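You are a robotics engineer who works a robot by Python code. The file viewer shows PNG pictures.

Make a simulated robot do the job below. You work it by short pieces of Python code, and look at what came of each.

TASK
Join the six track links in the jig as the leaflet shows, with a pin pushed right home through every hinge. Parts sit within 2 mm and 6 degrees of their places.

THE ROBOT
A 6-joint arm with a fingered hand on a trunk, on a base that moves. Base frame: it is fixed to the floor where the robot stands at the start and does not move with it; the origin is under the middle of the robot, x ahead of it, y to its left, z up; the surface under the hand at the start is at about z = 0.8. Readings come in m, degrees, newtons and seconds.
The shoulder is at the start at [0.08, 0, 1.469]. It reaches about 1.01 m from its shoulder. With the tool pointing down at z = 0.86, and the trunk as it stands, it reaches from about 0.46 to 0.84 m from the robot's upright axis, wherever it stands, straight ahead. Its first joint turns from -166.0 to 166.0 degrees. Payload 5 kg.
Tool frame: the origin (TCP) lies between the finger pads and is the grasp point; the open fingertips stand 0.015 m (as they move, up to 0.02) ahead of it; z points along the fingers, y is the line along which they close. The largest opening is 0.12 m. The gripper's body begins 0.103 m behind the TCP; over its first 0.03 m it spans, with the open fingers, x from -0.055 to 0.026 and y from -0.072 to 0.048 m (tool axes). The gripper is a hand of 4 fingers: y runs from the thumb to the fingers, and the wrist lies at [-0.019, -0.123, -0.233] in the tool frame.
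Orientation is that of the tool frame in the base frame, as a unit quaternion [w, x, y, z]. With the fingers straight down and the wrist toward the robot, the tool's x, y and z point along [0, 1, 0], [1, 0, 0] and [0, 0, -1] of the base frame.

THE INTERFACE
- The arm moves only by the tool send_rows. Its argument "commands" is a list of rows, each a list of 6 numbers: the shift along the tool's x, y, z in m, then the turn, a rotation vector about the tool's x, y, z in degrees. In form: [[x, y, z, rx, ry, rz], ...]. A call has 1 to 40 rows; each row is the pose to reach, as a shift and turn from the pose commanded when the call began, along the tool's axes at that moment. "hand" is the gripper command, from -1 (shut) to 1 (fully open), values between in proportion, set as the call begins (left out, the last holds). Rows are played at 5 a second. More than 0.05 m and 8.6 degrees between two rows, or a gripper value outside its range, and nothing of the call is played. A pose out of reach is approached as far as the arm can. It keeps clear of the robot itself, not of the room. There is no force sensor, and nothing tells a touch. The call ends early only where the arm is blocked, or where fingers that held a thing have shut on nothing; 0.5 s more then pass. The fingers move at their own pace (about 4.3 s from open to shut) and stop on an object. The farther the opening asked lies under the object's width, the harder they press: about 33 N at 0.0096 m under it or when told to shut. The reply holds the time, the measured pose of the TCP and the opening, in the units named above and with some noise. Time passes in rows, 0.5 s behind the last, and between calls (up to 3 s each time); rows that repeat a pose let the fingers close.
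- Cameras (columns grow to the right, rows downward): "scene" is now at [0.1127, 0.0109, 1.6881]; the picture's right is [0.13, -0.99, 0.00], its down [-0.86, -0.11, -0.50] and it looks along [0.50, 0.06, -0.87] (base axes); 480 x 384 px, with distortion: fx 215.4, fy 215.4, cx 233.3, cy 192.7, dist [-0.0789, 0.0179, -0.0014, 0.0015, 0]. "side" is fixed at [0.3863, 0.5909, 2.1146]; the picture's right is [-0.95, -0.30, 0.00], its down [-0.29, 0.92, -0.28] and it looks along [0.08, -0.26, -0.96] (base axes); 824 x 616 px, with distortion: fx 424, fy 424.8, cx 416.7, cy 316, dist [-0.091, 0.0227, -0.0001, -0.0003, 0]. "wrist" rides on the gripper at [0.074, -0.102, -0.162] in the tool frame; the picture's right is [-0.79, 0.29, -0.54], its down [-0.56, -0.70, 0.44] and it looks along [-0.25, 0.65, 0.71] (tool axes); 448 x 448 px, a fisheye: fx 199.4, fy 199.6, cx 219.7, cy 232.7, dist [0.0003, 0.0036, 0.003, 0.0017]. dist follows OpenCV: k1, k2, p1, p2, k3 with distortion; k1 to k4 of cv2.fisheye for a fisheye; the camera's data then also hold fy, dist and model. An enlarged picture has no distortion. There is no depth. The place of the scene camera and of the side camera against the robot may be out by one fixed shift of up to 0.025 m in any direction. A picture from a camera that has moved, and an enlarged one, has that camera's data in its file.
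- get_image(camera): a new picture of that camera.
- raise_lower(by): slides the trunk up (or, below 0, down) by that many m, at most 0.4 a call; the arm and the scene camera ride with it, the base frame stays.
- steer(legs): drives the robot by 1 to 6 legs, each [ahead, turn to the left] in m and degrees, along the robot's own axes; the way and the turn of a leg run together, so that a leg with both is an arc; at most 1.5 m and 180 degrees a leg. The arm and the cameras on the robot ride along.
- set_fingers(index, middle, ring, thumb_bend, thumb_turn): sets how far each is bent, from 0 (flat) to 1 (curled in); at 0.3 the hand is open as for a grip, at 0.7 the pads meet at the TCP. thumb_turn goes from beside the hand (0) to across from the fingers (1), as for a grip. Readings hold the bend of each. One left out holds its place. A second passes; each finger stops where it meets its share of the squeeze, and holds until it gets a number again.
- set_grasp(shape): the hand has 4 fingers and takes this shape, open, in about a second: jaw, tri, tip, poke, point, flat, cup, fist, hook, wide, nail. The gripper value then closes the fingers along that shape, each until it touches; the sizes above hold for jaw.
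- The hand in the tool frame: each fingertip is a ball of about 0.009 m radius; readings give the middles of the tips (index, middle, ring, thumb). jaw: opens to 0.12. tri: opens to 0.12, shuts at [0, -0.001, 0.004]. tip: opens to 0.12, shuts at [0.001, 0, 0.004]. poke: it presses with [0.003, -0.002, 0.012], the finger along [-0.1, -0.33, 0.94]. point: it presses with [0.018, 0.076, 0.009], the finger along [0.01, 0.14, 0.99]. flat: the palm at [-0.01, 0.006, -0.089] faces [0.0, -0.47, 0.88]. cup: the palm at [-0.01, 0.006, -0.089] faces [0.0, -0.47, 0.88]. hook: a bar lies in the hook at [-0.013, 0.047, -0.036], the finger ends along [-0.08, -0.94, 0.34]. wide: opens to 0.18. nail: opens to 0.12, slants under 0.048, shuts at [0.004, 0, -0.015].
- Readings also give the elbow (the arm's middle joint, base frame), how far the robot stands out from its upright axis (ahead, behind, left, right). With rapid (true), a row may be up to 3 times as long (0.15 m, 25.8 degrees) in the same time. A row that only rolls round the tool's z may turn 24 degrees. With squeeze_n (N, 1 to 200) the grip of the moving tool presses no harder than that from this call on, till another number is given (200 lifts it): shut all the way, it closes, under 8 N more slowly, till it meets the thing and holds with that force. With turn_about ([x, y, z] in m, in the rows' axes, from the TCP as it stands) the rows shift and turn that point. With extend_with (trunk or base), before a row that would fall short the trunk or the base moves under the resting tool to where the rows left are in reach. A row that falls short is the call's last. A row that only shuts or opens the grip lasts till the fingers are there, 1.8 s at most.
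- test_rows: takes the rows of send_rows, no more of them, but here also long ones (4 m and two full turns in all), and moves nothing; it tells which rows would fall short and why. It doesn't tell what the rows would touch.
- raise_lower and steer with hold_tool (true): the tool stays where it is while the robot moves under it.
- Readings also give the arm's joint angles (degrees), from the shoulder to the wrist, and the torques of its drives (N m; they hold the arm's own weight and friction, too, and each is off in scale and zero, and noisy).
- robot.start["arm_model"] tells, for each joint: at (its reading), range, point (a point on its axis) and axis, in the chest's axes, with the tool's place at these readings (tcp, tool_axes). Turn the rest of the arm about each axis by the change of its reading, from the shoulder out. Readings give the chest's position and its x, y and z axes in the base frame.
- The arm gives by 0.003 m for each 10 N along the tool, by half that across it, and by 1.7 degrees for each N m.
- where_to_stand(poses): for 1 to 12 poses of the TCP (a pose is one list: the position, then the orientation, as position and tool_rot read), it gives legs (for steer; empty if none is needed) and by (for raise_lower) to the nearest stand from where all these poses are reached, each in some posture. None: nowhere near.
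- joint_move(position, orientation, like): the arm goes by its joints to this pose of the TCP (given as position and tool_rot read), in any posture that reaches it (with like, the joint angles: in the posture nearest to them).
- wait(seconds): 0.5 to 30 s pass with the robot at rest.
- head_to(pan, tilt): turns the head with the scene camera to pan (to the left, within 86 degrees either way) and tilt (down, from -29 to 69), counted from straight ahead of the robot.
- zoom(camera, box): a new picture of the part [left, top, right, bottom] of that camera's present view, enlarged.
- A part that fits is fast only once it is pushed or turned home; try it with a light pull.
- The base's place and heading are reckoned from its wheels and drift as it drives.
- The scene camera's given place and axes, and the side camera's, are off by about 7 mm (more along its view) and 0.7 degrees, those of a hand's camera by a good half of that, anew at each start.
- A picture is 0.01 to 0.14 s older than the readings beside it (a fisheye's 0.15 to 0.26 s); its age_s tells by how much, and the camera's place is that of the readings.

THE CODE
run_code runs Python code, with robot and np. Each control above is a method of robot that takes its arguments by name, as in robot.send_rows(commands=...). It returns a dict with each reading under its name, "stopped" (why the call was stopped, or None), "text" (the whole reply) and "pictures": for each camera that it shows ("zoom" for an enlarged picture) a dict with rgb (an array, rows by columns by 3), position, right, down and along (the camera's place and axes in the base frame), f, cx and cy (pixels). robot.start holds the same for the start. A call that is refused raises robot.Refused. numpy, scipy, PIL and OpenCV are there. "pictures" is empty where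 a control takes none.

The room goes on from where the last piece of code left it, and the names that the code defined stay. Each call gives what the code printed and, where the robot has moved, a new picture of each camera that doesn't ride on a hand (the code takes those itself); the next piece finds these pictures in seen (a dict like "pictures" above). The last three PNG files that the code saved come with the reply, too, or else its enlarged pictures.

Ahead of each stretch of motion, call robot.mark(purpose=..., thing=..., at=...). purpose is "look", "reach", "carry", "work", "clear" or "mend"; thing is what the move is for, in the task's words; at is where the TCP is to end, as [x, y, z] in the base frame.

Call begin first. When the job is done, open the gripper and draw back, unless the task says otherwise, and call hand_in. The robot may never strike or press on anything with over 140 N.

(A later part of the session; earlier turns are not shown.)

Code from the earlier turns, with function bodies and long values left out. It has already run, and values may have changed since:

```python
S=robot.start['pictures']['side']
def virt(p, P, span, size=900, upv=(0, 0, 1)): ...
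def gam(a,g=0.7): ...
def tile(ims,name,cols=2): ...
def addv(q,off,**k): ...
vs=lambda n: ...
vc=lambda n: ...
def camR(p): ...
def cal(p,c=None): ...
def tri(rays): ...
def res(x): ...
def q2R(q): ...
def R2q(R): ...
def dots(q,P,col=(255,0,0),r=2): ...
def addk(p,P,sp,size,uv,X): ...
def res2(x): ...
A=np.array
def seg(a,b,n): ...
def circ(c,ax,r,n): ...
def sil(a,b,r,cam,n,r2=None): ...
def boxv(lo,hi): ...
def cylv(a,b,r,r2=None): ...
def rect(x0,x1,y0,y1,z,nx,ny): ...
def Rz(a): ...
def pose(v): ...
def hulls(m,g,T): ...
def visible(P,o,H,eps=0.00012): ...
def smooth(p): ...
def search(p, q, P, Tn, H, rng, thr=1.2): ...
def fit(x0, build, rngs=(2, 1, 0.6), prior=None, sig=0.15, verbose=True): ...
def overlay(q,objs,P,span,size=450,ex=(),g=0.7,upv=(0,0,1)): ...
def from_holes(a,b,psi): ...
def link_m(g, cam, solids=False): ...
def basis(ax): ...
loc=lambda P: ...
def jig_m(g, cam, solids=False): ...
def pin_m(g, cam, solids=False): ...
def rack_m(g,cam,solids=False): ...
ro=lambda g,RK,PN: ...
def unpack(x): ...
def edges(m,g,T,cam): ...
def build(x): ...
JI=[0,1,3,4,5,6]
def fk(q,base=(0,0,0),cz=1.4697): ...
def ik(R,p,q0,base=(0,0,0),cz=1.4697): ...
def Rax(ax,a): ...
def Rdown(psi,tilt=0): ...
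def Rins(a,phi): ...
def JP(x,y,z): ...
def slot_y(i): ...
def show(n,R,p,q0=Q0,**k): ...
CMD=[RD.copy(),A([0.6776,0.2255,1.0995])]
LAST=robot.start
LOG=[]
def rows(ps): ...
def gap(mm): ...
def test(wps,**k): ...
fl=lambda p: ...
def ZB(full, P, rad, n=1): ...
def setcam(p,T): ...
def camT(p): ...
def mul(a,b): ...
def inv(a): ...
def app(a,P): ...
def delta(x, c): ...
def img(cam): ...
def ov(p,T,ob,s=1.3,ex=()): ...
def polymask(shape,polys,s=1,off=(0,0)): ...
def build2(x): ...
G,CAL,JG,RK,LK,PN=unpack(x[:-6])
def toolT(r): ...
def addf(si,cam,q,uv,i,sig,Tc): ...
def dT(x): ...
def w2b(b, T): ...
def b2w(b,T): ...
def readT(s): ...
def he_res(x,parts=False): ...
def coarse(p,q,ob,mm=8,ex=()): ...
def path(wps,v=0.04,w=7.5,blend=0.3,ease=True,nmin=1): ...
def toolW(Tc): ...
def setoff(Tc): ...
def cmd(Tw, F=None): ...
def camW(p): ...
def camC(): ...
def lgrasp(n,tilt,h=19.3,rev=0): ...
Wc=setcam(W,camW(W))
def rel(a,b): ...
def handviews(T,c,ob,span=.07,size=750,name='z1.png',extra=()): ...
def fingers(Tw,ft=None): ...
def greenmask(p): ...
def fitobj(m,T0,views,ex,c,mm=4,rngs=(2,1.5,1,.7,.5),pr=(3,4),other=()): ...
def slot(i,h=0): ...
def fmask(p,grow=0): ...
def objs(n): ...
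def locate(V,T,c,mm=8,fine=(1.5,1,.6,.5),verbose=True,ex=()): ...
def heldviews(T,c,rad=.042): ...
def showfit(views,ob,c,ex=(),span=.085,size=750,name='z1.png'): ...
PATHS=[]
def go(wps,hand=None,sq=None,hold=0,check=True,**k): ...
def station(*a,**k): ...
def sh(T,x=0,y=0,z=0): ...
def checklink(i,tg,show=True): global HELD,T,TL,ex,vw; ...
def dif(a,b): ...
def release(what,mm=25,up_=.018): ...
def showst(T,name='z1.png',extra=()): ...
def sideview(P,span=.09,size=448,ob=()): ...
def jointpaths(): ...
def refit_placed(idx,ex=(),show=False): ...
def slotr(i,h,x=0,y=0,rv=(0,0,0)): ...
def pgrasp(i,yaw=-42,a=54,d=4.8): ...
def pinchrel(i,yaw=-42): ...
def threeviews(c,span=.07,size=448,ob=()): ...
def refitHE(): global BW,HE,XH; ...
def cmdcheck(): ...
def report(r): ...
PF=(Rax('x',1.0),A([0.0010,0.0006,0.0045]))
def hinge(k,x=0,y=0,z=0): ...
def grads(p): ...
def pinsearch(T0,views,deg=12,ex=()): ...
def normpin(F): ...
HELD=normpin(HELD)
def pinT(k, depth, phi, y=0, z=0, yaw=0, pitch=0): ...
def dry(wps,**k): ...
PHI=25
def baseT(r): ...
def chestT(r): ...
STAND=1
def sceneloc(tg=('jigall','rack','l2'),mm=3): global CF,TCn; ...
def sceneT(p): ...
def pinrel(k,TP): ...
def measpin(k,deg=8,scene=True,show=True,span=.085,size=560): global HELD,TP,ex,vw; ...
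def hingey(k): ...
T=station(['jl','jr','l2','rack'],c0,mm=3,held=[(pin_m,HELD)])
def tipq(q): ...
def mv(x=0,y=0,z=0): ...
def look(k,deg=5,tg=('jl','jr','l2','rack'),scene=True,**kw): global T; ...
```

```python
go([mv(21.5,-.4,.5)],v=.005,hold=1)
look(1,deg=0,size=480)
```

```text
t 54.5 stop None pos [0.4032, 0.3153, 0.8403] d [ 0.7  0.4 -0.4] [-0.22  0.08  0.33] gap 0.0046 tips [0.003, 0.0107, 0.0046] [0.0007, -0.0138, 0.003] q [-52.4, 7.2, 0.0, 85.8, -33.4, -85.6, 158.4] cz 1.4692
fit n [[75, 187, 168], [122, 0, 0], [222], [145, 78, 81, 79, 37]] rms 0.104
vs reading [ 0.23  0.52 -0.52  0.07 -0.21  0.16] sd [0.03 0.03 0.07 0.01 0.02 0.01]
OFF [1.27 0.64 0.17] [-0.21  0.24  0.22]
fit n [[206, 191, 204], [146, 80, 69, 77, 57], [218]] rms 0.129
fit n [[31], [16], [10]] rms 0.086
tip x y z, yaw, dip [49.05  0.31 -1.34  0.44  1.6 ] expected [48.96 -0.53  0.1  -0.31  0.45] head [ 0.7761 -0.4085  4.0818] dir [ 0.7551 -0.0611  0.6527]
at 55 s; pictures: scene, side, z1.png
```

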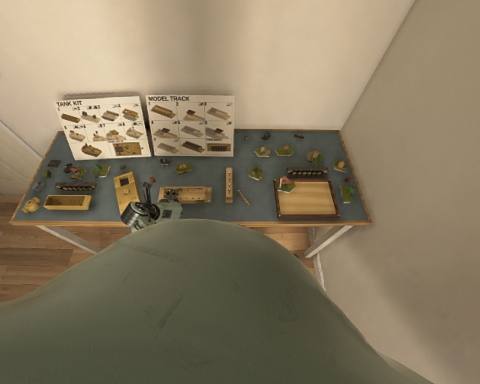

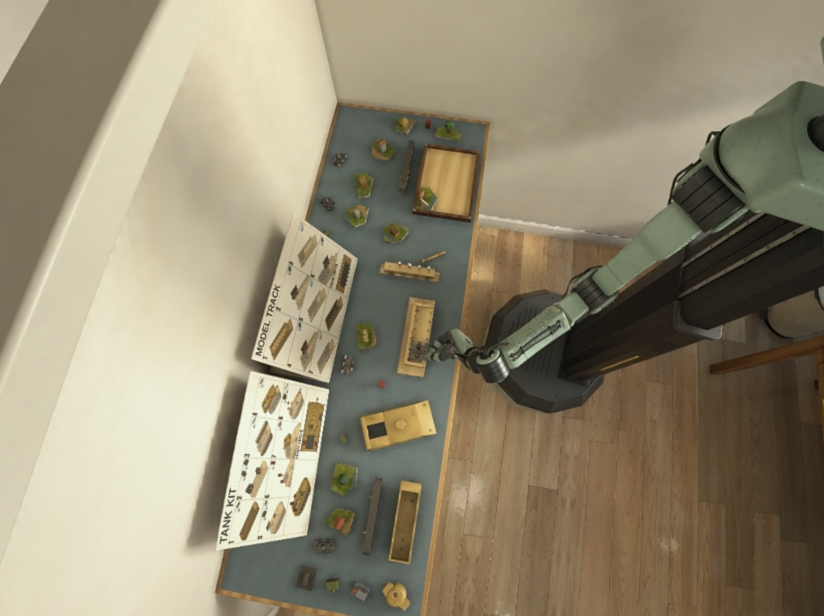

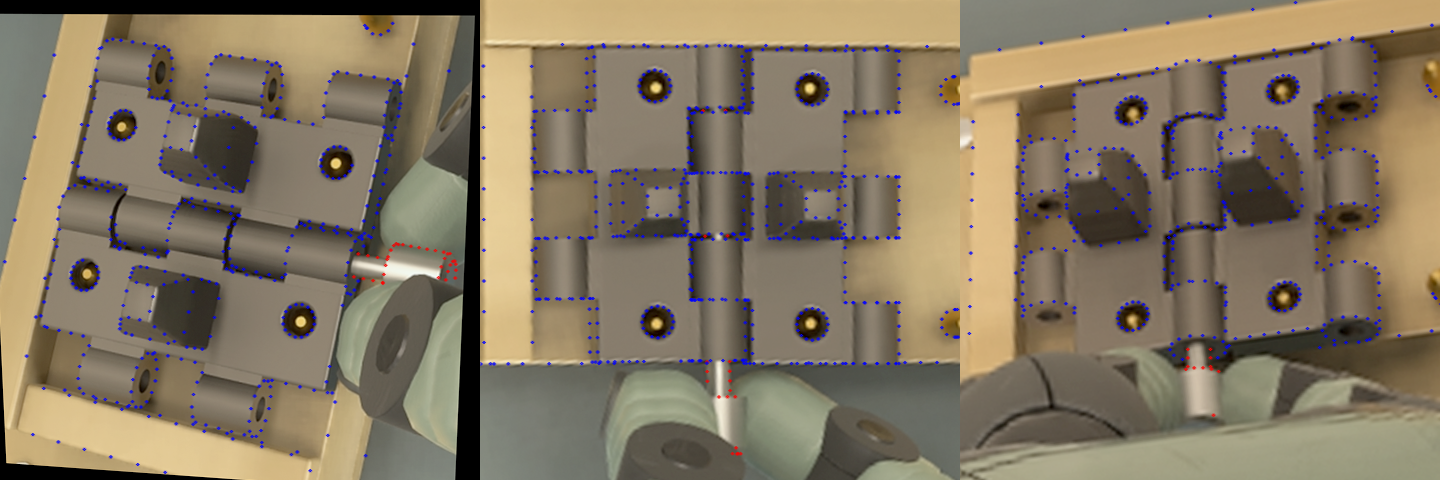

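```python
def seq(ps,hand=None,sq=None):
    kw={}
    if hand is not None: kw['hand']=hand
    if sq is not None: kw['squeeze_n']=sq
    r=robot.send_rows(commands=rows(ps),**kw); CMD[:]=[ps[-1][0].copy(),ps[-1][1].copy()]; PATHS.append((STAND,ps)); report(r)
    if r['stopped']: print(r['text']); raise RuntimeError('stopped')
robot.mark(purpose='work',thing='press the first pin home',at=fl(mv(-5)[1]))
seq([mv(0),mv(-5),mv(-12),mv(-16.5)],hand=gap(15))
seq([mv(0),mv(3),mv(6),mv(8.5),mv(10.5),mv(11.8),mv(11.8)],hand=-1,sq=12)
def homeview(k,span=.06,size=520,tg=('jl','jr','l2','rack'),scene=True):
    global T
    T=station(list(tg),hinge(k),mm=3)
    c=hinge(k,-5); ex=fingers(toolW(T)); hz=ZB(Wc,c,span*.55,2); sz=ZB(cal(S),c,.06,3); vw=[(hz,setcam(hz,T)),(sz,cal(sz))]
    if scene: sceneloc(); cz=ZB(CF,c,.05,3); vw.append((cz,setcam(cz,TCn)))
    print('pinch vs hole',(Rz(-JG[3])@(mul(toolW(T),PF)[1]-hinge(k))*1000).round(1))
    showfit(vw,[(pin_m,G,pinT(k,G['S']+.3,0))],c,ex+[h for m,g,t in objs('jig') for h in hulls(m,g,t)],span=span,size=size)
homeview(1)
```

```text
t 56.6 stop None pos [0.3869, 0.3111, 0.8405] d [ 0.7 -1.4 -0.2] [-0.33 -0.02  0.26] gap 0.0137 tips [0.0025, 0.0171, 0.0051] [0.0003, -0.0175, 0.0036] q [-53.9, 5.4, 0.0, 88.0, -33.6, -86.8, 159.3] cz 1.4692
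t 58.6 stop None pos [0.3967, 0.3136, 0.8392] d [-1.2 -0.6 -1.5] [-0.33 -0.02  0.26] gap 0.0 tips [0.0034, 0.0052, 0.0048] [0.0004, -0.009, 0.003] q [-52.8, 6.5, 0.0, 86.5, -33.4, -86.0, 158.7] cz 1.4692
fit n [[80, 203, 170], [127, 0, 0], [218], [144, 83, 80, 78, 38]] rms 0.107
vs reading [-0.54  1.3   0.16 -0.09 -0.16  0.12] sd [0.03 0.03 0.07 0.01 0.02 0.01]
OFF [-0.27 -0.39 -0.36] [-0.25  0.27  0.23]
fit n [[214, 193, 207], [145, 77, 70, 78, 56], [214]] rms 0.131
pinch vs hole [-16.6  -1.8  -0.8]
at 59 s; pictures: scene, side, z1.png
```

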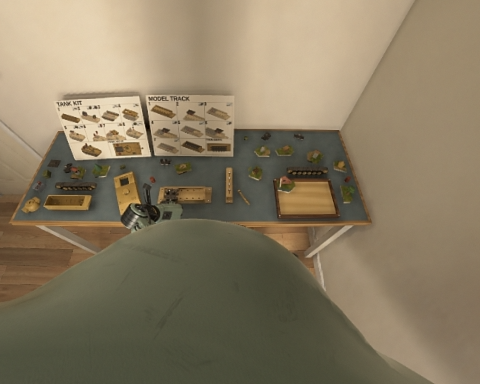

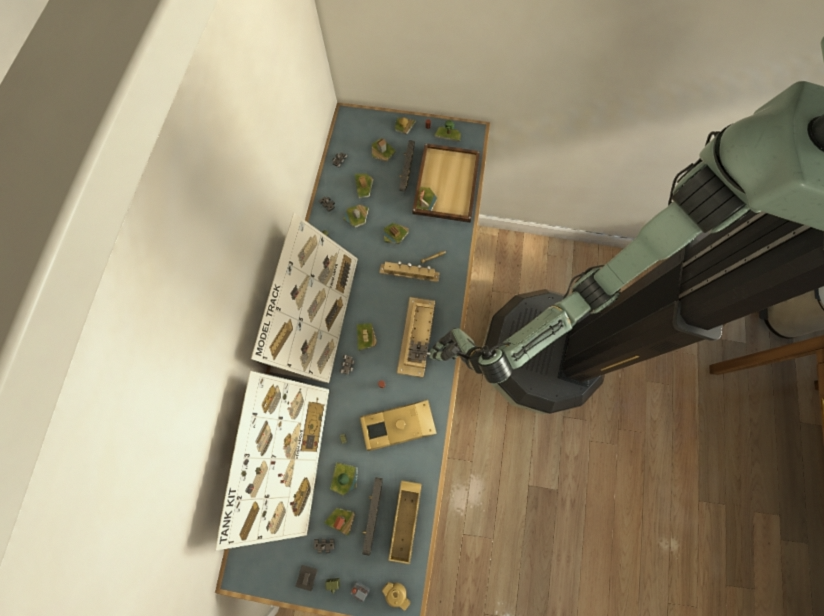

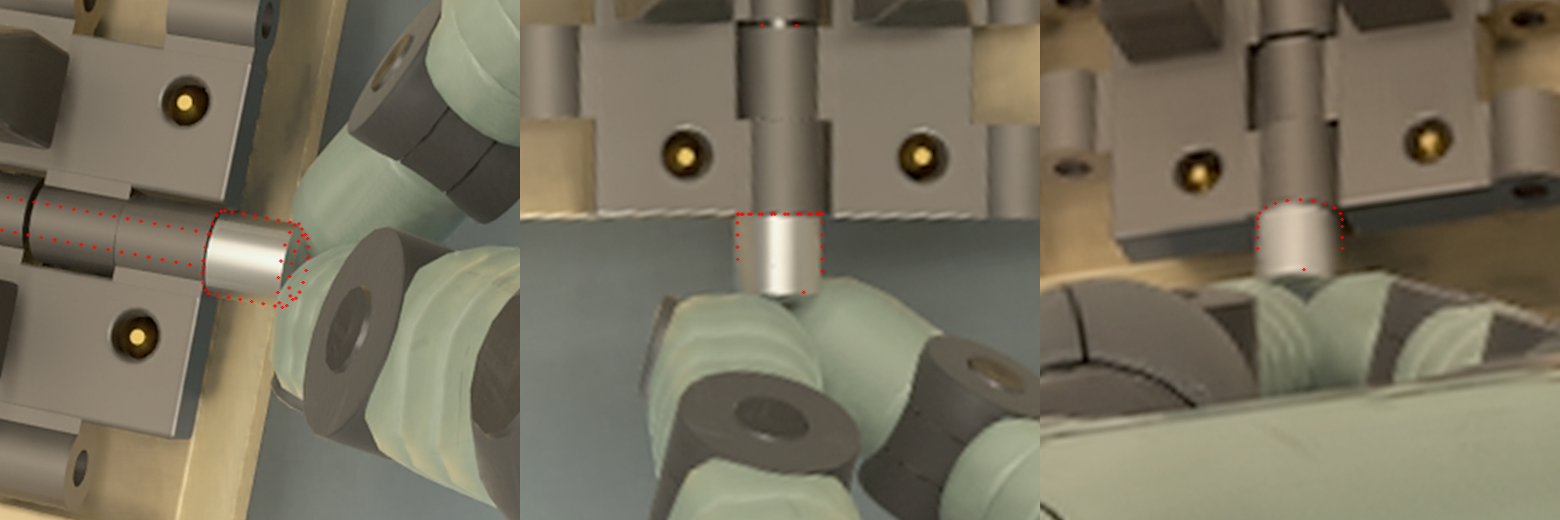

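```python
seq([mv(1.5,.4,.2),mv(3,.8,.4),mv(3,.8,.4)])
homeview(1,size=400); import shutil; shutil.copy('z1.png','z2.png')
robot.mark(purpose='work',thing='light pull on the first pin',at=fl(mv(-3)[1]))
seq([mv(-4),mv(-4),mv(-3.5),mv(-1,.4,.2),mv(1.8,.6,.3),mv(2.9,.6,.3),mv(2.9,.6,.3)],hand=gap(15))
homeview(1,size=400)
```

```text
t 59.3 stop None pos [0.3985, 0.3144, 0.8415] d [-2.2 -1.   0.4] [-0.56  0.24  0.25] gap 0.0 tips [0.0034, 0.0052, 0.0048] [-0.0014, -0.0091, 0.0029] q [-52.7, 6.8, 0.0, 86.3, -33.3, -86.1, 158.5] cz 1.4691
fit n [[81, 193, 168], [124, 0, 0], [216], [144, 81, 82, 77, 36]] rms 0.111
vs reading [ 0.62  1.79  0.11  0.05 -0.08  0.09] sd [0.03 0.03 0.07 0.01 0.02 0.01]
OFF [-2.25 -1.44 -0.36] [-0.28  0.32  0.23]
fit n [[212, 197, 208], [144, 78, 76, 76, 55], [213]] rms 0.136
pinch vs hole [-15.7  -1.7  -0.4]
t 61.0 stop None pos [0.4038, 0.3157, 0.8402] d [ 0.3 -0.8 -1.2] [-0.33 -0.02  0.26] gap 0.0156 tips [0.0018, 0.0177, 0.0052] [-0.0013, -0.0182, 0.0041] q [-52.3, 7.4, 0.0, 85.6, -33.4, -85.6, 158.3] cz 1.4697
fit n [[76, 182, 169], [125, 0, 0], [219], [146, 81, 81, 79, 36]] rms 0.111
vs reading [ 0.11  1.86  0.28 -0.02 -0.08  0.01] sd [0.03 0.03 0.07 0.01 0.02 0.01]
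OFF [ 0.93 -0.22 -0.1 ] [-0.17  0.23  0.25]
fit n [[203, 189, 204], [144, 79, 72, 77, 59], [215]] rms 0.137
pinch vs hole [-9.5 -0.4  0.1]
at 61 s; pictures: scene, side, z2.png, z1.png
```

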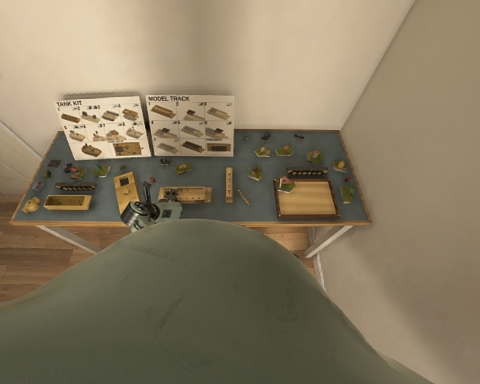

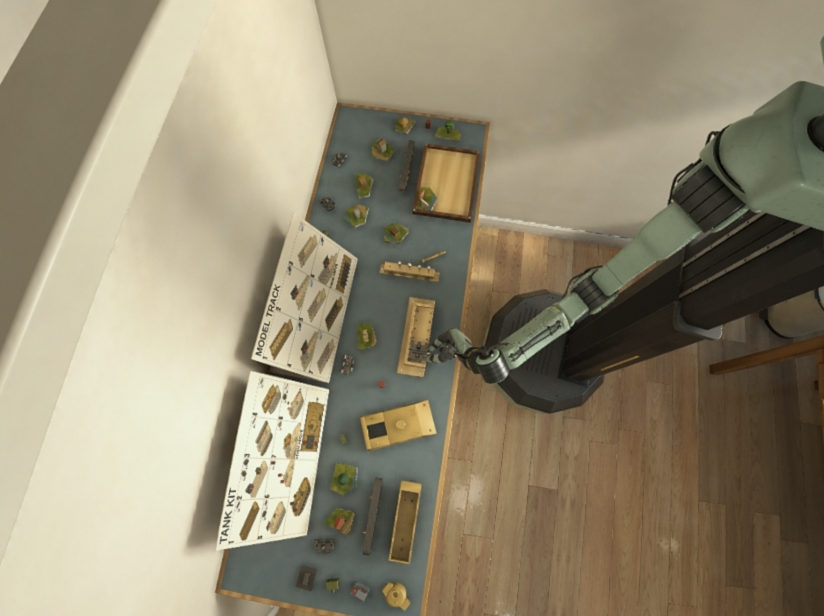

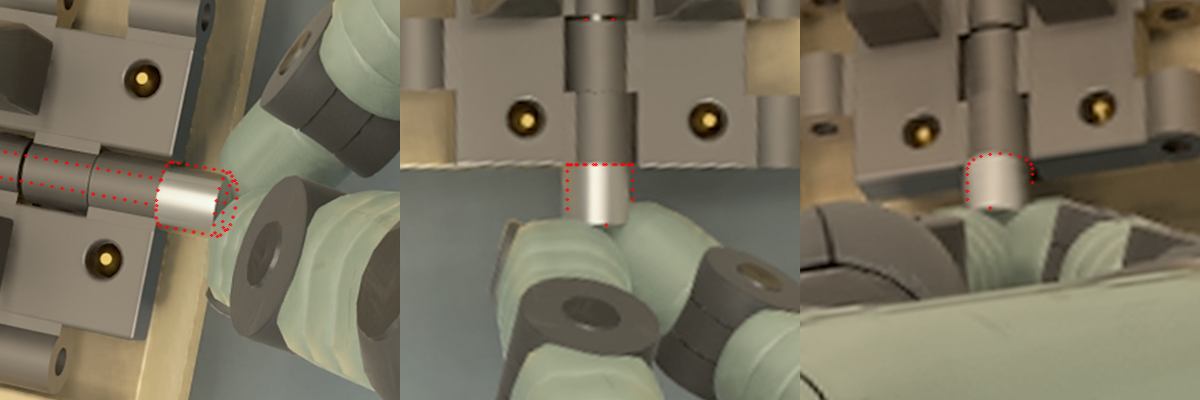

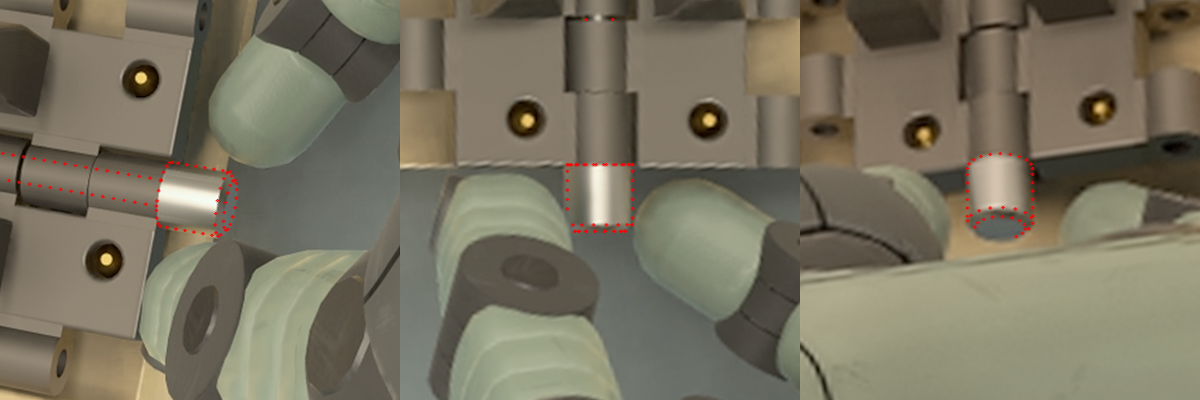

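```python
seq([mv(.8)]*6,hand=gap(4),sq=2)
homeview(1,size=400); shutil.copy('z1.png','z2.png')
```

```text
t 62.7 stop None pos [0.4039, 0.3158, 0.8404] d [-0.4 -0.8 -1. ] [-0.44 -0.01  0.23] gap 0.0054 tips [0.0015, 0.0128, 0.0048] [-0.0012, -0.0137, 0.0033] q [-52.3, 7.4, 0.0, 85.6, -33.3, -85.7, 158.3] cz 1.4697
fit n [[75, 187, 172], [125, 0, 0], [217], [147, 82, 83, 79, 39]] rms 0.11
vs reading [ 0.42  1.71  0.6  -0.07 -0.08 -0.02] sd [0.03 0.03 0.07 0.01 0.02 0.01]
OFF [0.76 0.04 0.06] [-0.23  0.29  0.19]
fit n [[204, 184, 204], [146, 80, 72, 76, 59], [217]] rms 0.131
pinch vs hole [-8.9 -0.1  0.3]
at 63 s; pictures: scene, side, z1.png, z2.png
```

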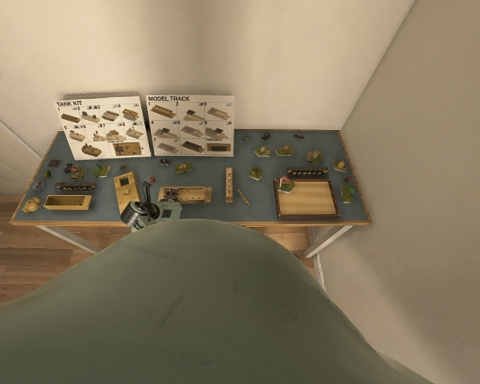

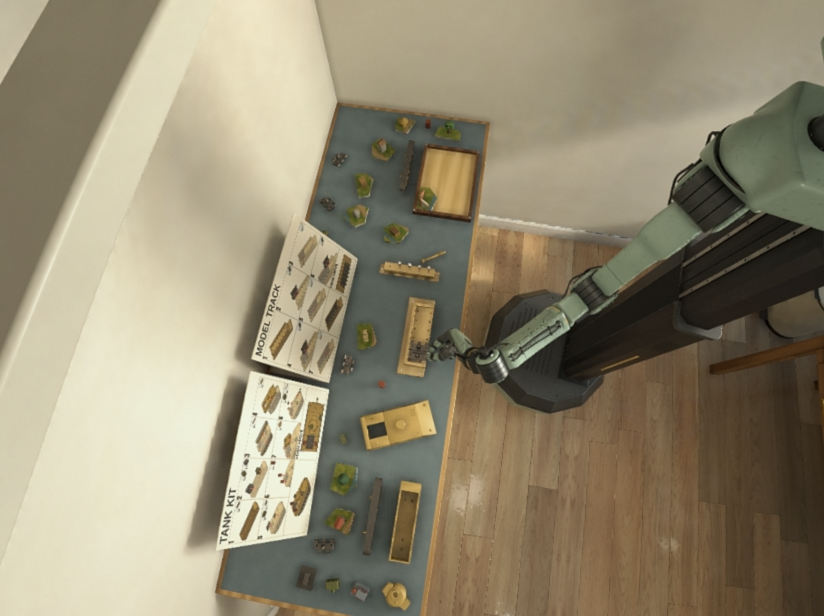

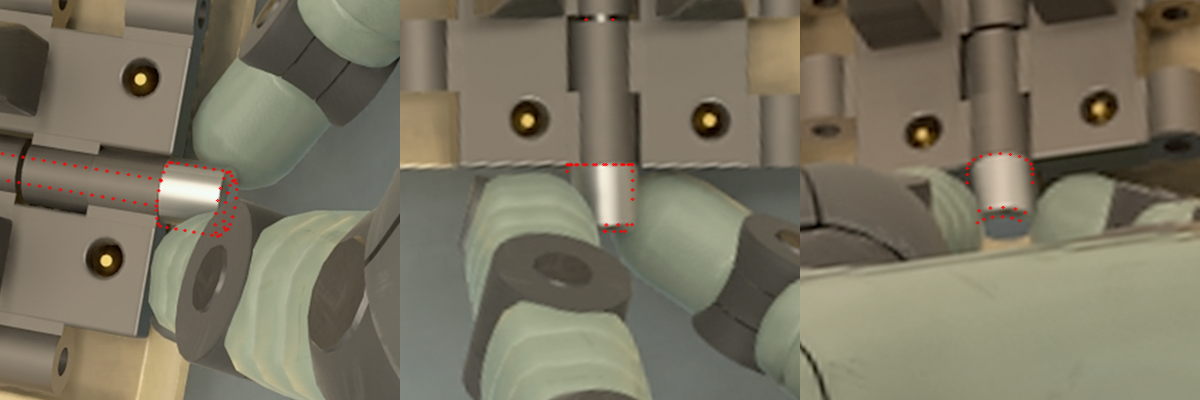

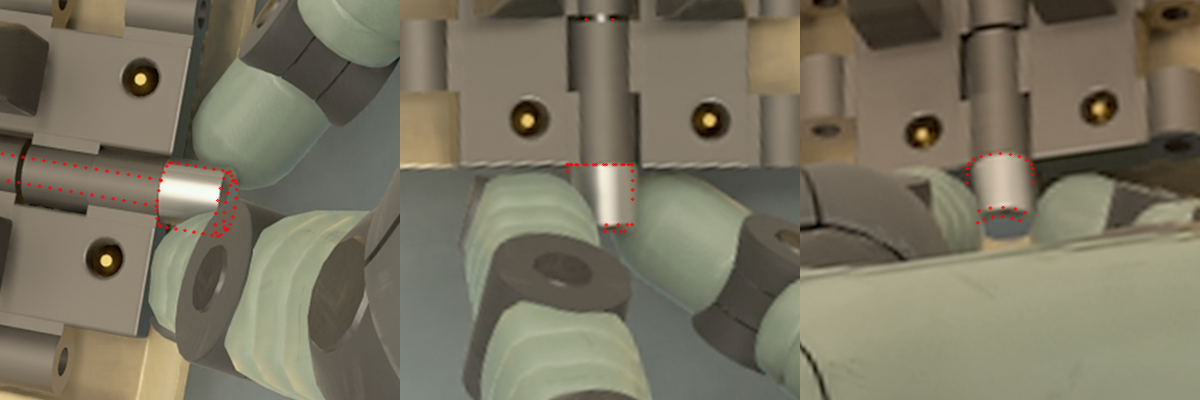

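```python
seq([mv(-1.5),mv(-3.5),mv(-5),mv(-5)])
homeview(1,size=400)
```

```text
t 63.6 stop None pos [0.4001, 0.3164, 0.8413] d [ 0.7  0.6 -0.1] [-0.33 -0.02  0.26] gap 0.0051 tips [0.0015, 0.0128, 0.0048] [-0.0012, -0.0137, 0.0033] q [-52.7, 7.0, 0.0, 86.1, -33.5, -85.9, 158.6] cz 1.4697
fit n [[80, 189, 163], [128, 0, 0], [220], [145, 80, 81, 77, 32]] rms 0.11
vs reading [ 0.8   0.77  1.33 -0.13 -0.06  0.09] sd [0.03 0.03 0.07 0.01 0.02 0.01]
OFF [2.71 0.81 0.43] [-0.22  0.21  0.18]
fit n [[211, 195, 200], [146, 79, 74, 76, 59], [224]] rms 0.131
pinch vs hole [-11.8   0.3   0.7]
at 64 s; pictures: scene, side, z1.png
```

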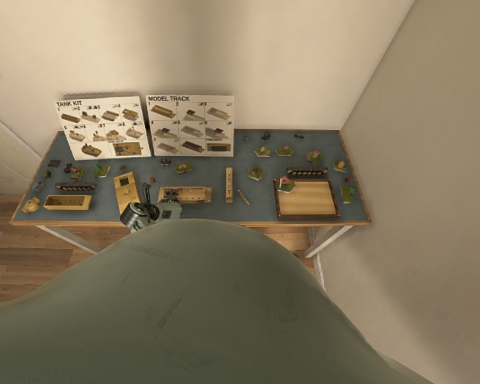

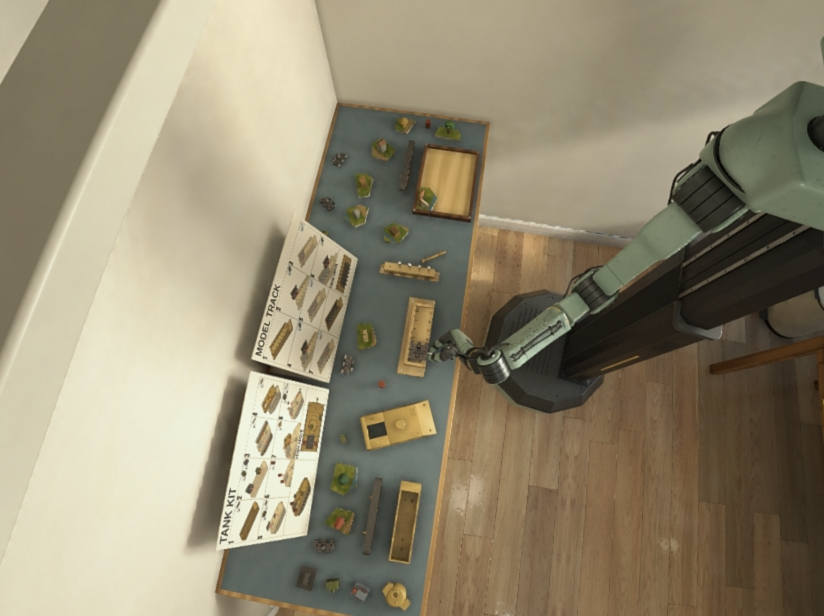

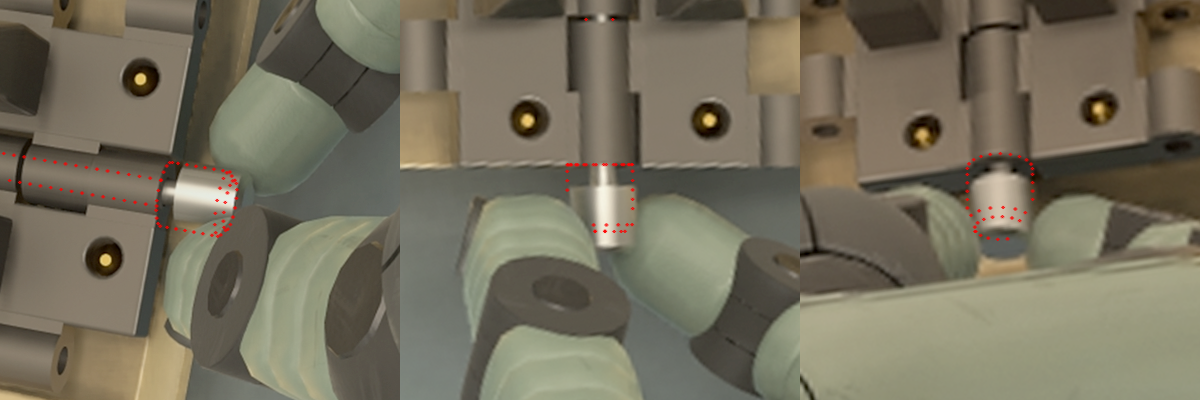

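```python
def jac(r):
    q=A(r['joint angles']); f=lambda q:Rz(-JG[3])@fk(q,base=r['robot x, y, heading'])[1]
    return A([(f(q+np.eye(7)[j]*.1)-f(q))/np.radians(.1) for j in JI])
print(jac(LAST).round(2))
for R,p,r in LOG[-14:]: print(r['time_s'],A(r['joint torques'])[JI],r['finger_gap'],r['bend'])
print(LAST['text'])
sz=ZB(cal(S),hinge(1,25),.06,4); v=virt(cal(sz),hinge(1,22),.085,900,(1,.15,0)); v['rgb']=gam(v['rgb']); 
hz=ZB(Wc,hinge(1,22),.042,3); v2=virt(setcam(hz,T),hinge(1,22),.085,900,(1,.15,0)); v2['rgb']=gam(v2['rgb']); tile([v,v2],'z1.png')
refit_placed([0,1],fingers(toolW(T)))
```

```text
[[ 0.25 -0.46 -0.  ]
 [ 0.45  0.43  0.51]
 [ 0.16  0.16  0.42]
 [-0.14  0.16 -0.14]
 [ 0.16  0.2   0.07]
 [ 0.02 -0.03  0.03]]
43.5 [-0.41 13.03  8.39 -1.19  0.28 -0.11] 0.0053 [0.68, 1.0, 1.0, 0.67, 1.0]
44.9 [-0.27 12.38  9.07 -1.27  0.1  -0.09] 0.005 [0.68, 1.0, 1.0, 0.67, 1.0]
46.2 [ 0.87 14.66 10.32 -2.4   1.32  0.09] 0.0046 [0.68, 1.0, 1.0, 0.67, 1.0]
47.7 [-0.45 11.95  8.62 -1.32  0.18 -0.06] 0.0046 [0.68, 1.0, 1.0, 0.67, 1.0]
49.6 [-0.74 11.85  8.82 -1.43  0.2  -0.03] 0.0046 [0.68, 1.0, 1.0, 0.67, 1.0]
51.1 [-0.52 12.22  8.84 -1.36  0.27 -0.02] 0.0046 [0.68, 1.0, 1.0, 0.67, 1.0]
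52.8 [-0.63 12.61  9.15 -1.41  0.28 -0.02] 0.0046 [0.68, 1.0, 1.0, 0.67, 1.0]
54.5 [-0.67 13.94  8.85 -1.46  0.43  0.02] 0.0046 [0.68, 1.0, 1.0, 0.67, 1.0]
56.6 [-0.38 13.73  8.56 -1.24  0.35 -0.1 ] 0.0137 [0.64, 0.94, 0.95, 0.65, 1.0]
58.6 [-0.16 15.3   9.02 -1.71  0.84 -0.02] 0.0 [0.7, 0.97, 0.99, 0.71, 1.0]
59.3 [ 0.37 17.69 10.78 -2.25  1.85  0.07] 0.0 [0.68, 0.97, 0.98, 0.71, 1.0]
61.0 [ 0.41 14.39  9.36 -1.44  0.58 -0.06] 0.0156 [0.64, 0.93, 0.95, 0.65, 1.0]
62.7 [ 0.45 15.12  9.4  -1.83  0.73  0.01] 0.0054 [0.66, 0.95, 0.97, 0.69, 1.0]
63.6 [-0.34 14.05  8.68 -1.31  0.35 -0.1 ] 0.0051 [0.66, 0.95, 0.97, 0.69, 1.0]
time_s: 63.6
position: [0.4001, 0.3164, 0.8413]
tool_rot: [-0.216, 0.926, -0.033, 0.307]
finger_gap: 0.0051
shape: tip
bend: [0.66, 0.95, 0.97, 0.69, 1.0]
fingertips: [[0.0015, 0.0128, 0.0048], [-0.011, -0.0048, -0.0597], [-0.033, -0.0074, -0.069], [-0.0012, -0.0137, 0.0033]]
joint angles: [-52.7, 7.0, 0.0, 86.1, -33.5, -85.9, 158.6]
joint torques: [-0.34, 14.05, 0.02, 8.68, -1.31, 0.35, -0.1]
elbow: [0.035, 0.0712, 1.0704]
joints allow a turn about the tool's z of: [20.0, -120.0]
trunk travel left (down, up): [-0.748, 0.092]
robot x, y, heading: [-0.0993, -0.0004, -0.1]
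stands out: [0.519, 0.296, 0.404, 0.338]
chest position: [-0.1, 0.0005, 1.4697]
chest axes: [[1.0, 0.0006, 0.0001], [-0.0006, 1.0, -0.0001], [-0.0001, 0.0001, 1.0]]
head pan, tilt: [7.4, 60.0]
fit n [[174, 233, 215]] rms 0.105
placed [ 0.29 -0.09  0.69 -0.06 -0.05  0.23 -0.03  0.09]
at 64 s; pictures: z1.png
```

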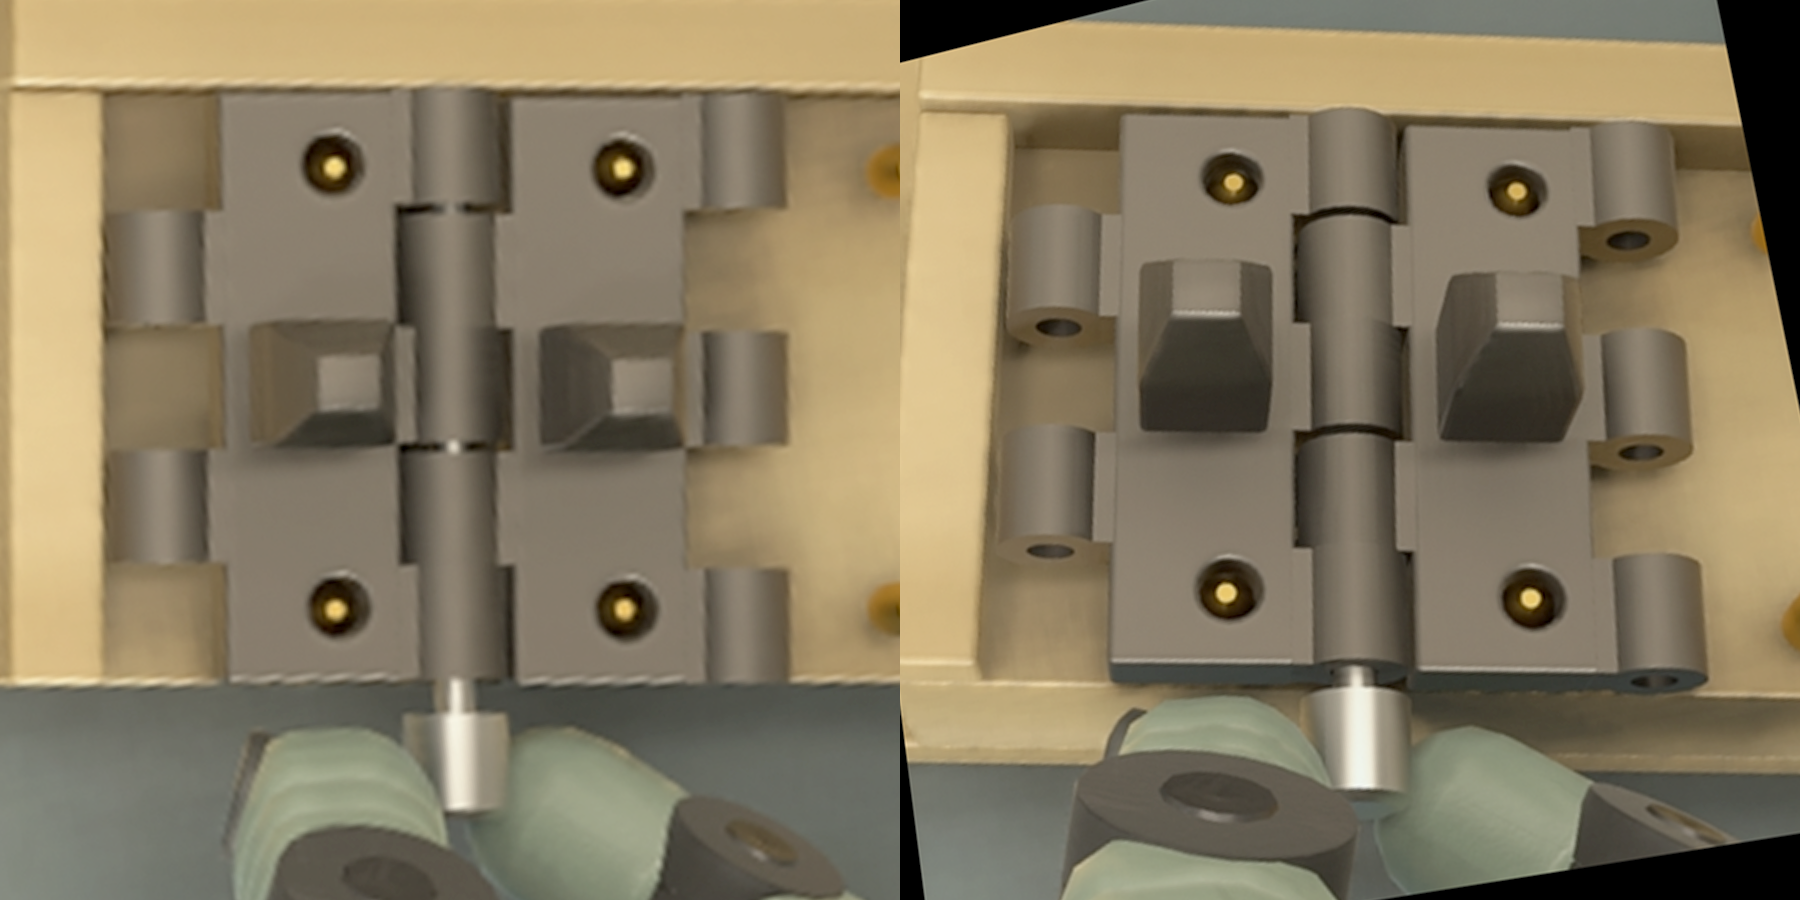

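```python
robot.mark(purpose='work',thing='press the first pin home again',at=fl(mv(2)[1]))
seq([mv(-3),mv(-7),mv(-9)])
seq([mv(0),mv(-4),mv(-9),mv(-12)],hand=gap(13))
r_free=LAST
def force(r,r0):
    J=jac(r); d=(A(r['joint torques'])-A(r0['joint torques']))[JI]; w=1/A([.4,.8,.4,.12,.12,.1]); return np.linalg.lstsq(np.r_[J*w[:,None],np.diag([0,.2,.2])],np.r_[d*w,0,0,0],rcond=None)[0].round(1)
# the earlier 8 N press ended at +22.3 from here
seq([mv(0),mv(4),mv(9),mv(14),mv(18),mv(21,.3),mv(23.5,.6),mv(25.5,.8),mv(25.5,.8),mv(25.5,.8)],hand=-1,sq=25)
r_free=[r for _,_,r in LOG if r['time_s']==63.6][0]; print(force(LAST,r_free))
homeview(1,size=480)
```

```text
t 64.7 stop None pos [0.3904, 0.3143, 0.8417] d [-0.1 -0.2  0.3] [-0.4   0.01  0.12] gap 0.005 tips [0.0015, 0.0128, 0.0048] [-0.0007, -0.0128, 0.004] q [-53.7, 5.9, 0.0, 87.5, -33.6, -86.8, 159.2] cz 1.4697
t 66.6 stop None pos [0.3798, 0.3132, 0.8428] d [1.2 0.5 1.4] [-0.33 -0.02  0.26] gap 0.0121 tips [0.0021, 0.0159, 0.0052] [-0.0004, -0.0173, 0.0036] q [-54.8, 4.8, 0.0, 88.8, -33.7, -87.5, 160.0] cz 1.4697
t 69.1 stop None pos [0.3995, 0.316, 0.841] d [-4.2 -1.3 -0.4] [-0.55  0.4   0.17] gap 0.0 tips [0.0027, 0.0079, 0.006] [-0.0022, -0.0058, 0.0036] q [-52.7, 7.1, 0.0, 85.9, -33.3, -86.2, 158.4] cz 1.469
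[11.3  1.5  1.1]
fit n [[80, 195, 171], [124, 0, 0], [220], [146, 83, 80, 78, 32]] rms 0.112
vs reading [ 1.07  1.7  -0.04  0.1  -0.1   0.03] sd [0.03 0.03 0.07 0.01 0.02 0.01]
OFF [-3.82 -1.5   0.32] [-0.34  0.48  0.23]
fit n [[213, 186, 211], [143, 79, 74, 76, 60], [212]] rms 0.138
pinch vs hole [-14.1  -0.2   0.6]
at 69 s; pictures: scene, side, z1.png
```

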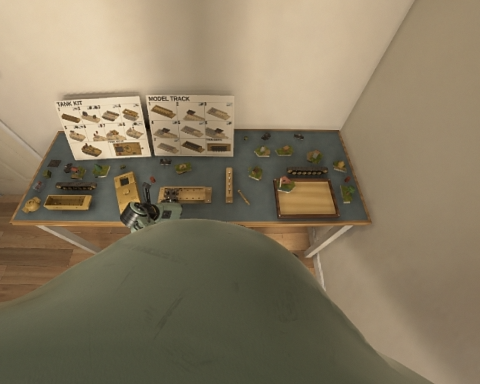

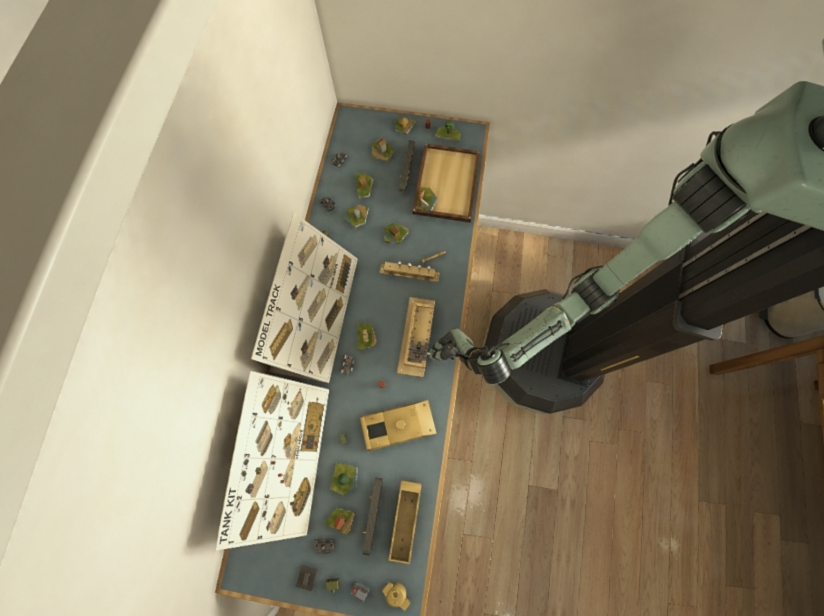

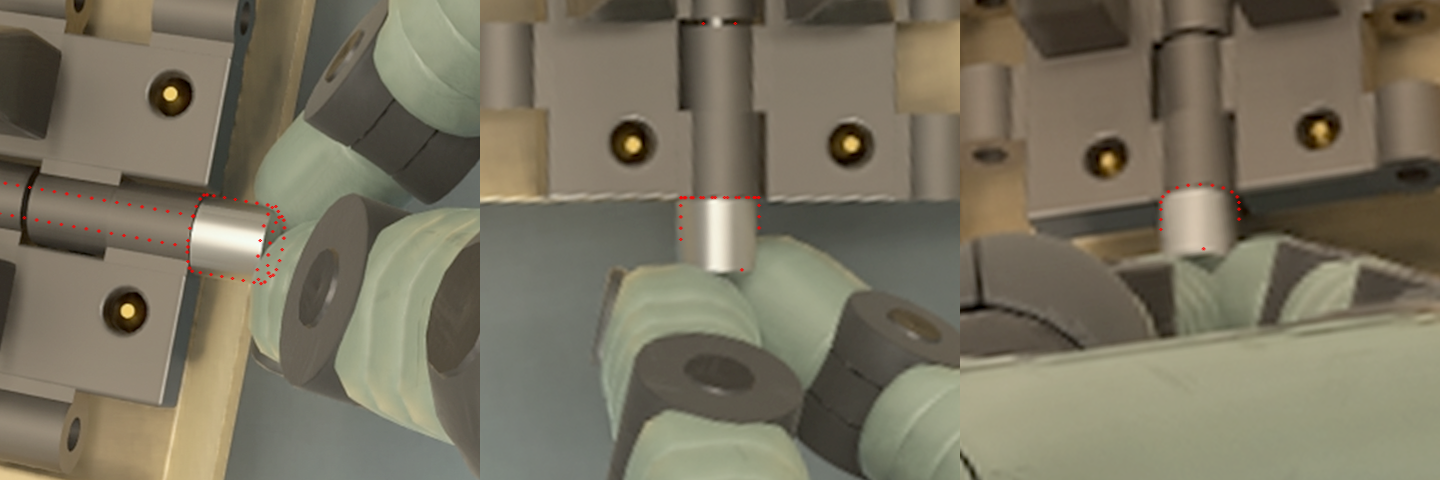

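```python
seq([mv(2.5,.4),mv(5.5,1),mv(5.5,1),mv(5.5,1)]); print(force(LAST,r_free))
homeview(1,size=480)
```

```text
t 70.4 stop None pos [0.4036, 0.3127, 0.8391] d [-5.4 -6.4 -2.3] [-0.44  0.58 -0.12] gap 0.0 tips [0.0033, 0.006, 0.0046] [-0.0069, 0.0032, 0.0001] q [-52.0, 7.6, 0.0, 85.2, -33.0, -85.9, 158.1] cz 1.4695
[14.7  7.4  3.2]
fit n [[77, 175, 174], [123, 0, 0], [225], [146, 81, 81, 80, 43]] rms 0.117
vs reading [ 1.08  0.29 -0.04  0.02 -0.02  0.06] sd [0.03 0.03 0.07 0.01 0.02 0.01]
OFF [-4.04 -4.59 -0.78] [-0.39  0.73 -0.01]
fit n [[210, 169, 206], [144, 79, 75, 73, 53], [220]] rms 0.142
pinch vs hole [-9.3 -2.2 -0.6]
at 70 s; pictures: scene, side, z1.png
```

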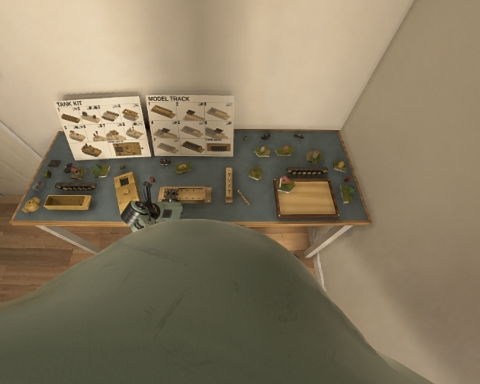

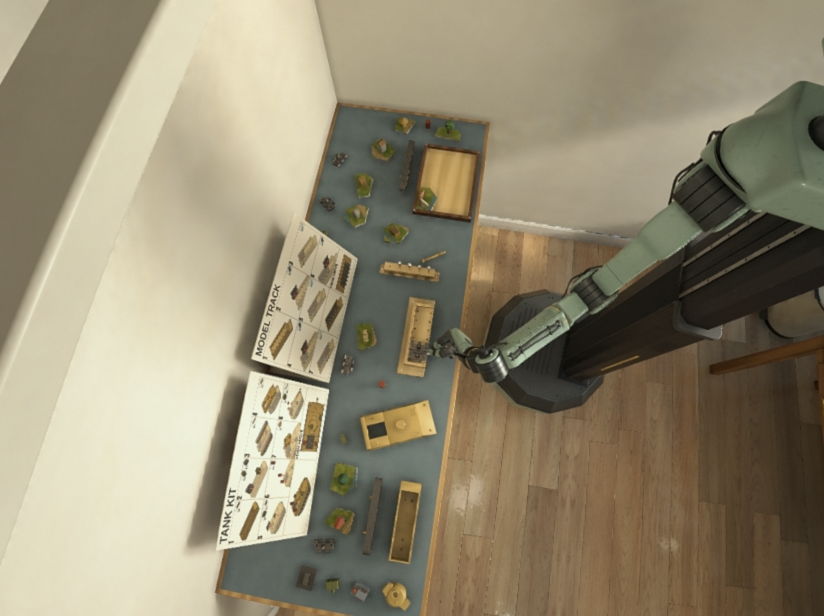

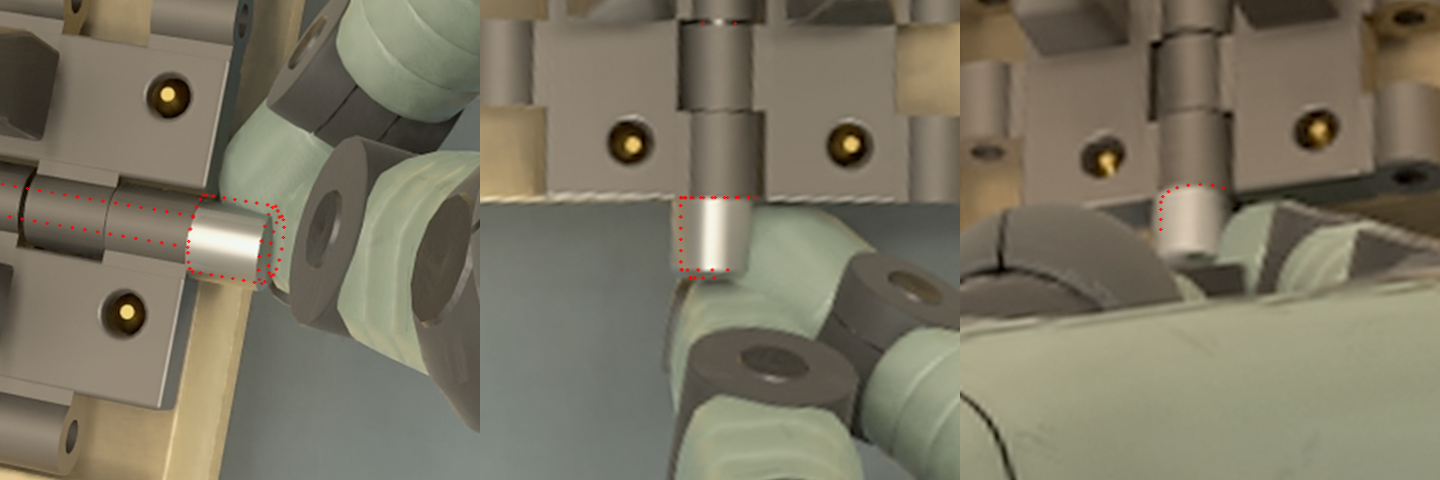

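```python
robot.mark(purpose='work',thing='light pull on the first pin',at=fl(mv(-7)[1]))
seq([mv(-6,-1),mv(-11,-2),mv(-13,-2.3),mv(-13,-2.3),mv(-12,-2.3),mv(-9,-2.3),mv(-6,-2.3),mv(-5,-2.3),mv(-5,-2.3)],hand=gap(14))
homeview(1,size=400)
```

```text
t 72.3 stop None pos [0.405, 0.315, 0.8415] d [ 0.6 -1.1  0.1] [-0.05  0.13  0.15] gap 0.0144 tips [0.0023, 0.0159, 0.0043] [0.001, -0.0185, 0.0039] q [-52.1, 7.2, 0.0, 86.0, -33.2, -85.6, 158.1] cz 1.4681
fit n [[72, 175, 167], [124, 0, 0], [220], [147, 80, 81, 79, 43]] rms 0.109
vs reading [ 0.88  1.1   0.69 -0.11 -0.07  0.18] sd [0.03 0.03 0.07 0.01 0.02 0.01]
OFF [ 0.84 -0.04  1.33] [0.01 0.27 0.15]
fit n [[202, 180, 201], [146, 78, 70, 78, 55], [215]] rms 0.132
pinch vs hole [-8.8 -0.7  1.6]
at 72 s; pictures: scene, side, z1.png
```

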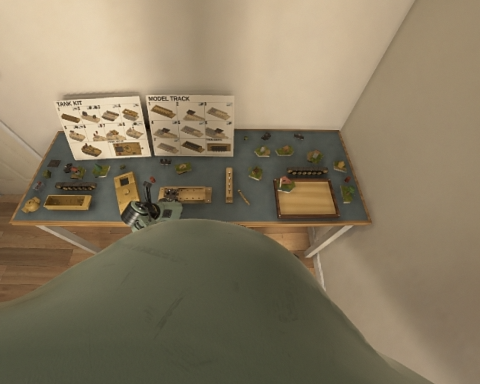

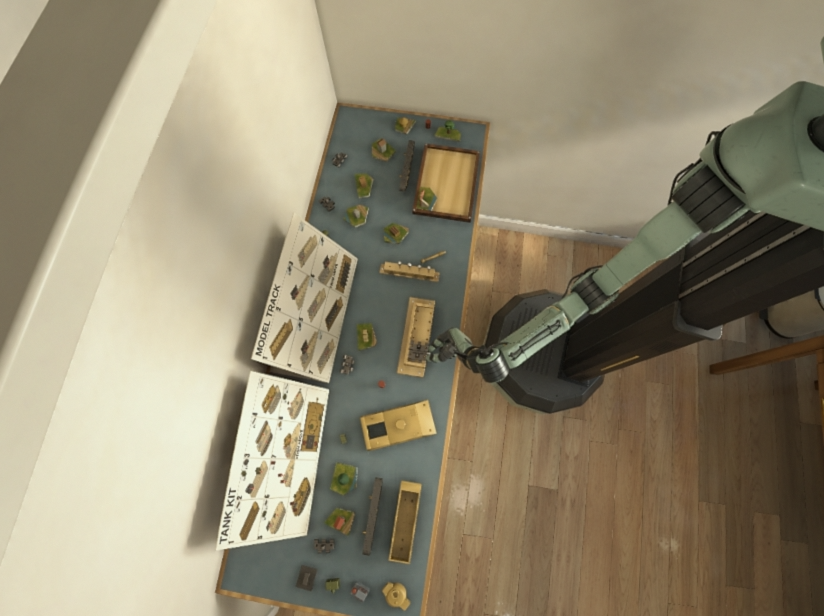

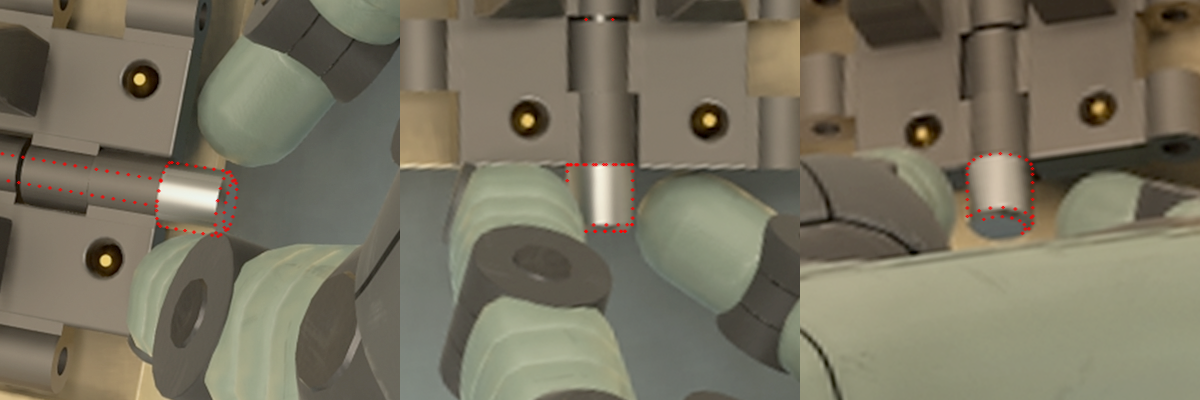

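```python
seq([mv(0,.5,-1)]*5+[mv(-1,.5,-1)]+[mv(-2,.5,-1)]*3,hand=gap(4),sq=2); print(force(LAST,r_free))
homeview(1,size=400)
```

```text
t 74.5 stop None pos [0.404, 0.317, 0.8408] d [1.7 0.7 0.4] [-0.05  0.02  0.12] gap 0.0047 tips [0.0017, 0.0121, 0.006] [-0.0012, -0.012, 0.003] q [-52.4, 7.2, 0.0, 85.9, -33.3, -85.5, 158.6] cz 1.4681
[-0.8 -0.4 -1.3]
fit n [[75, 158, 170], [122, 0, 0], [225], [145, 81, 82, 80, 41]] rms 0.112
vs reading [ 1.4   2.31 -0.43 -0.08 -0.09  0.08] sd [0.03 0.03 0.07 0.01 0.02 0.01]
OFF [1.54 0.15 0.95] [0.04 0.18 0.15]
fit n [[206, 186, 205], [146, 79, 74, 76, 55], [223]] rms 0.135
pinch vs hole [-10.1  -0.1   0.2]
at 75 s; pictures: scene, side, z1.png
```

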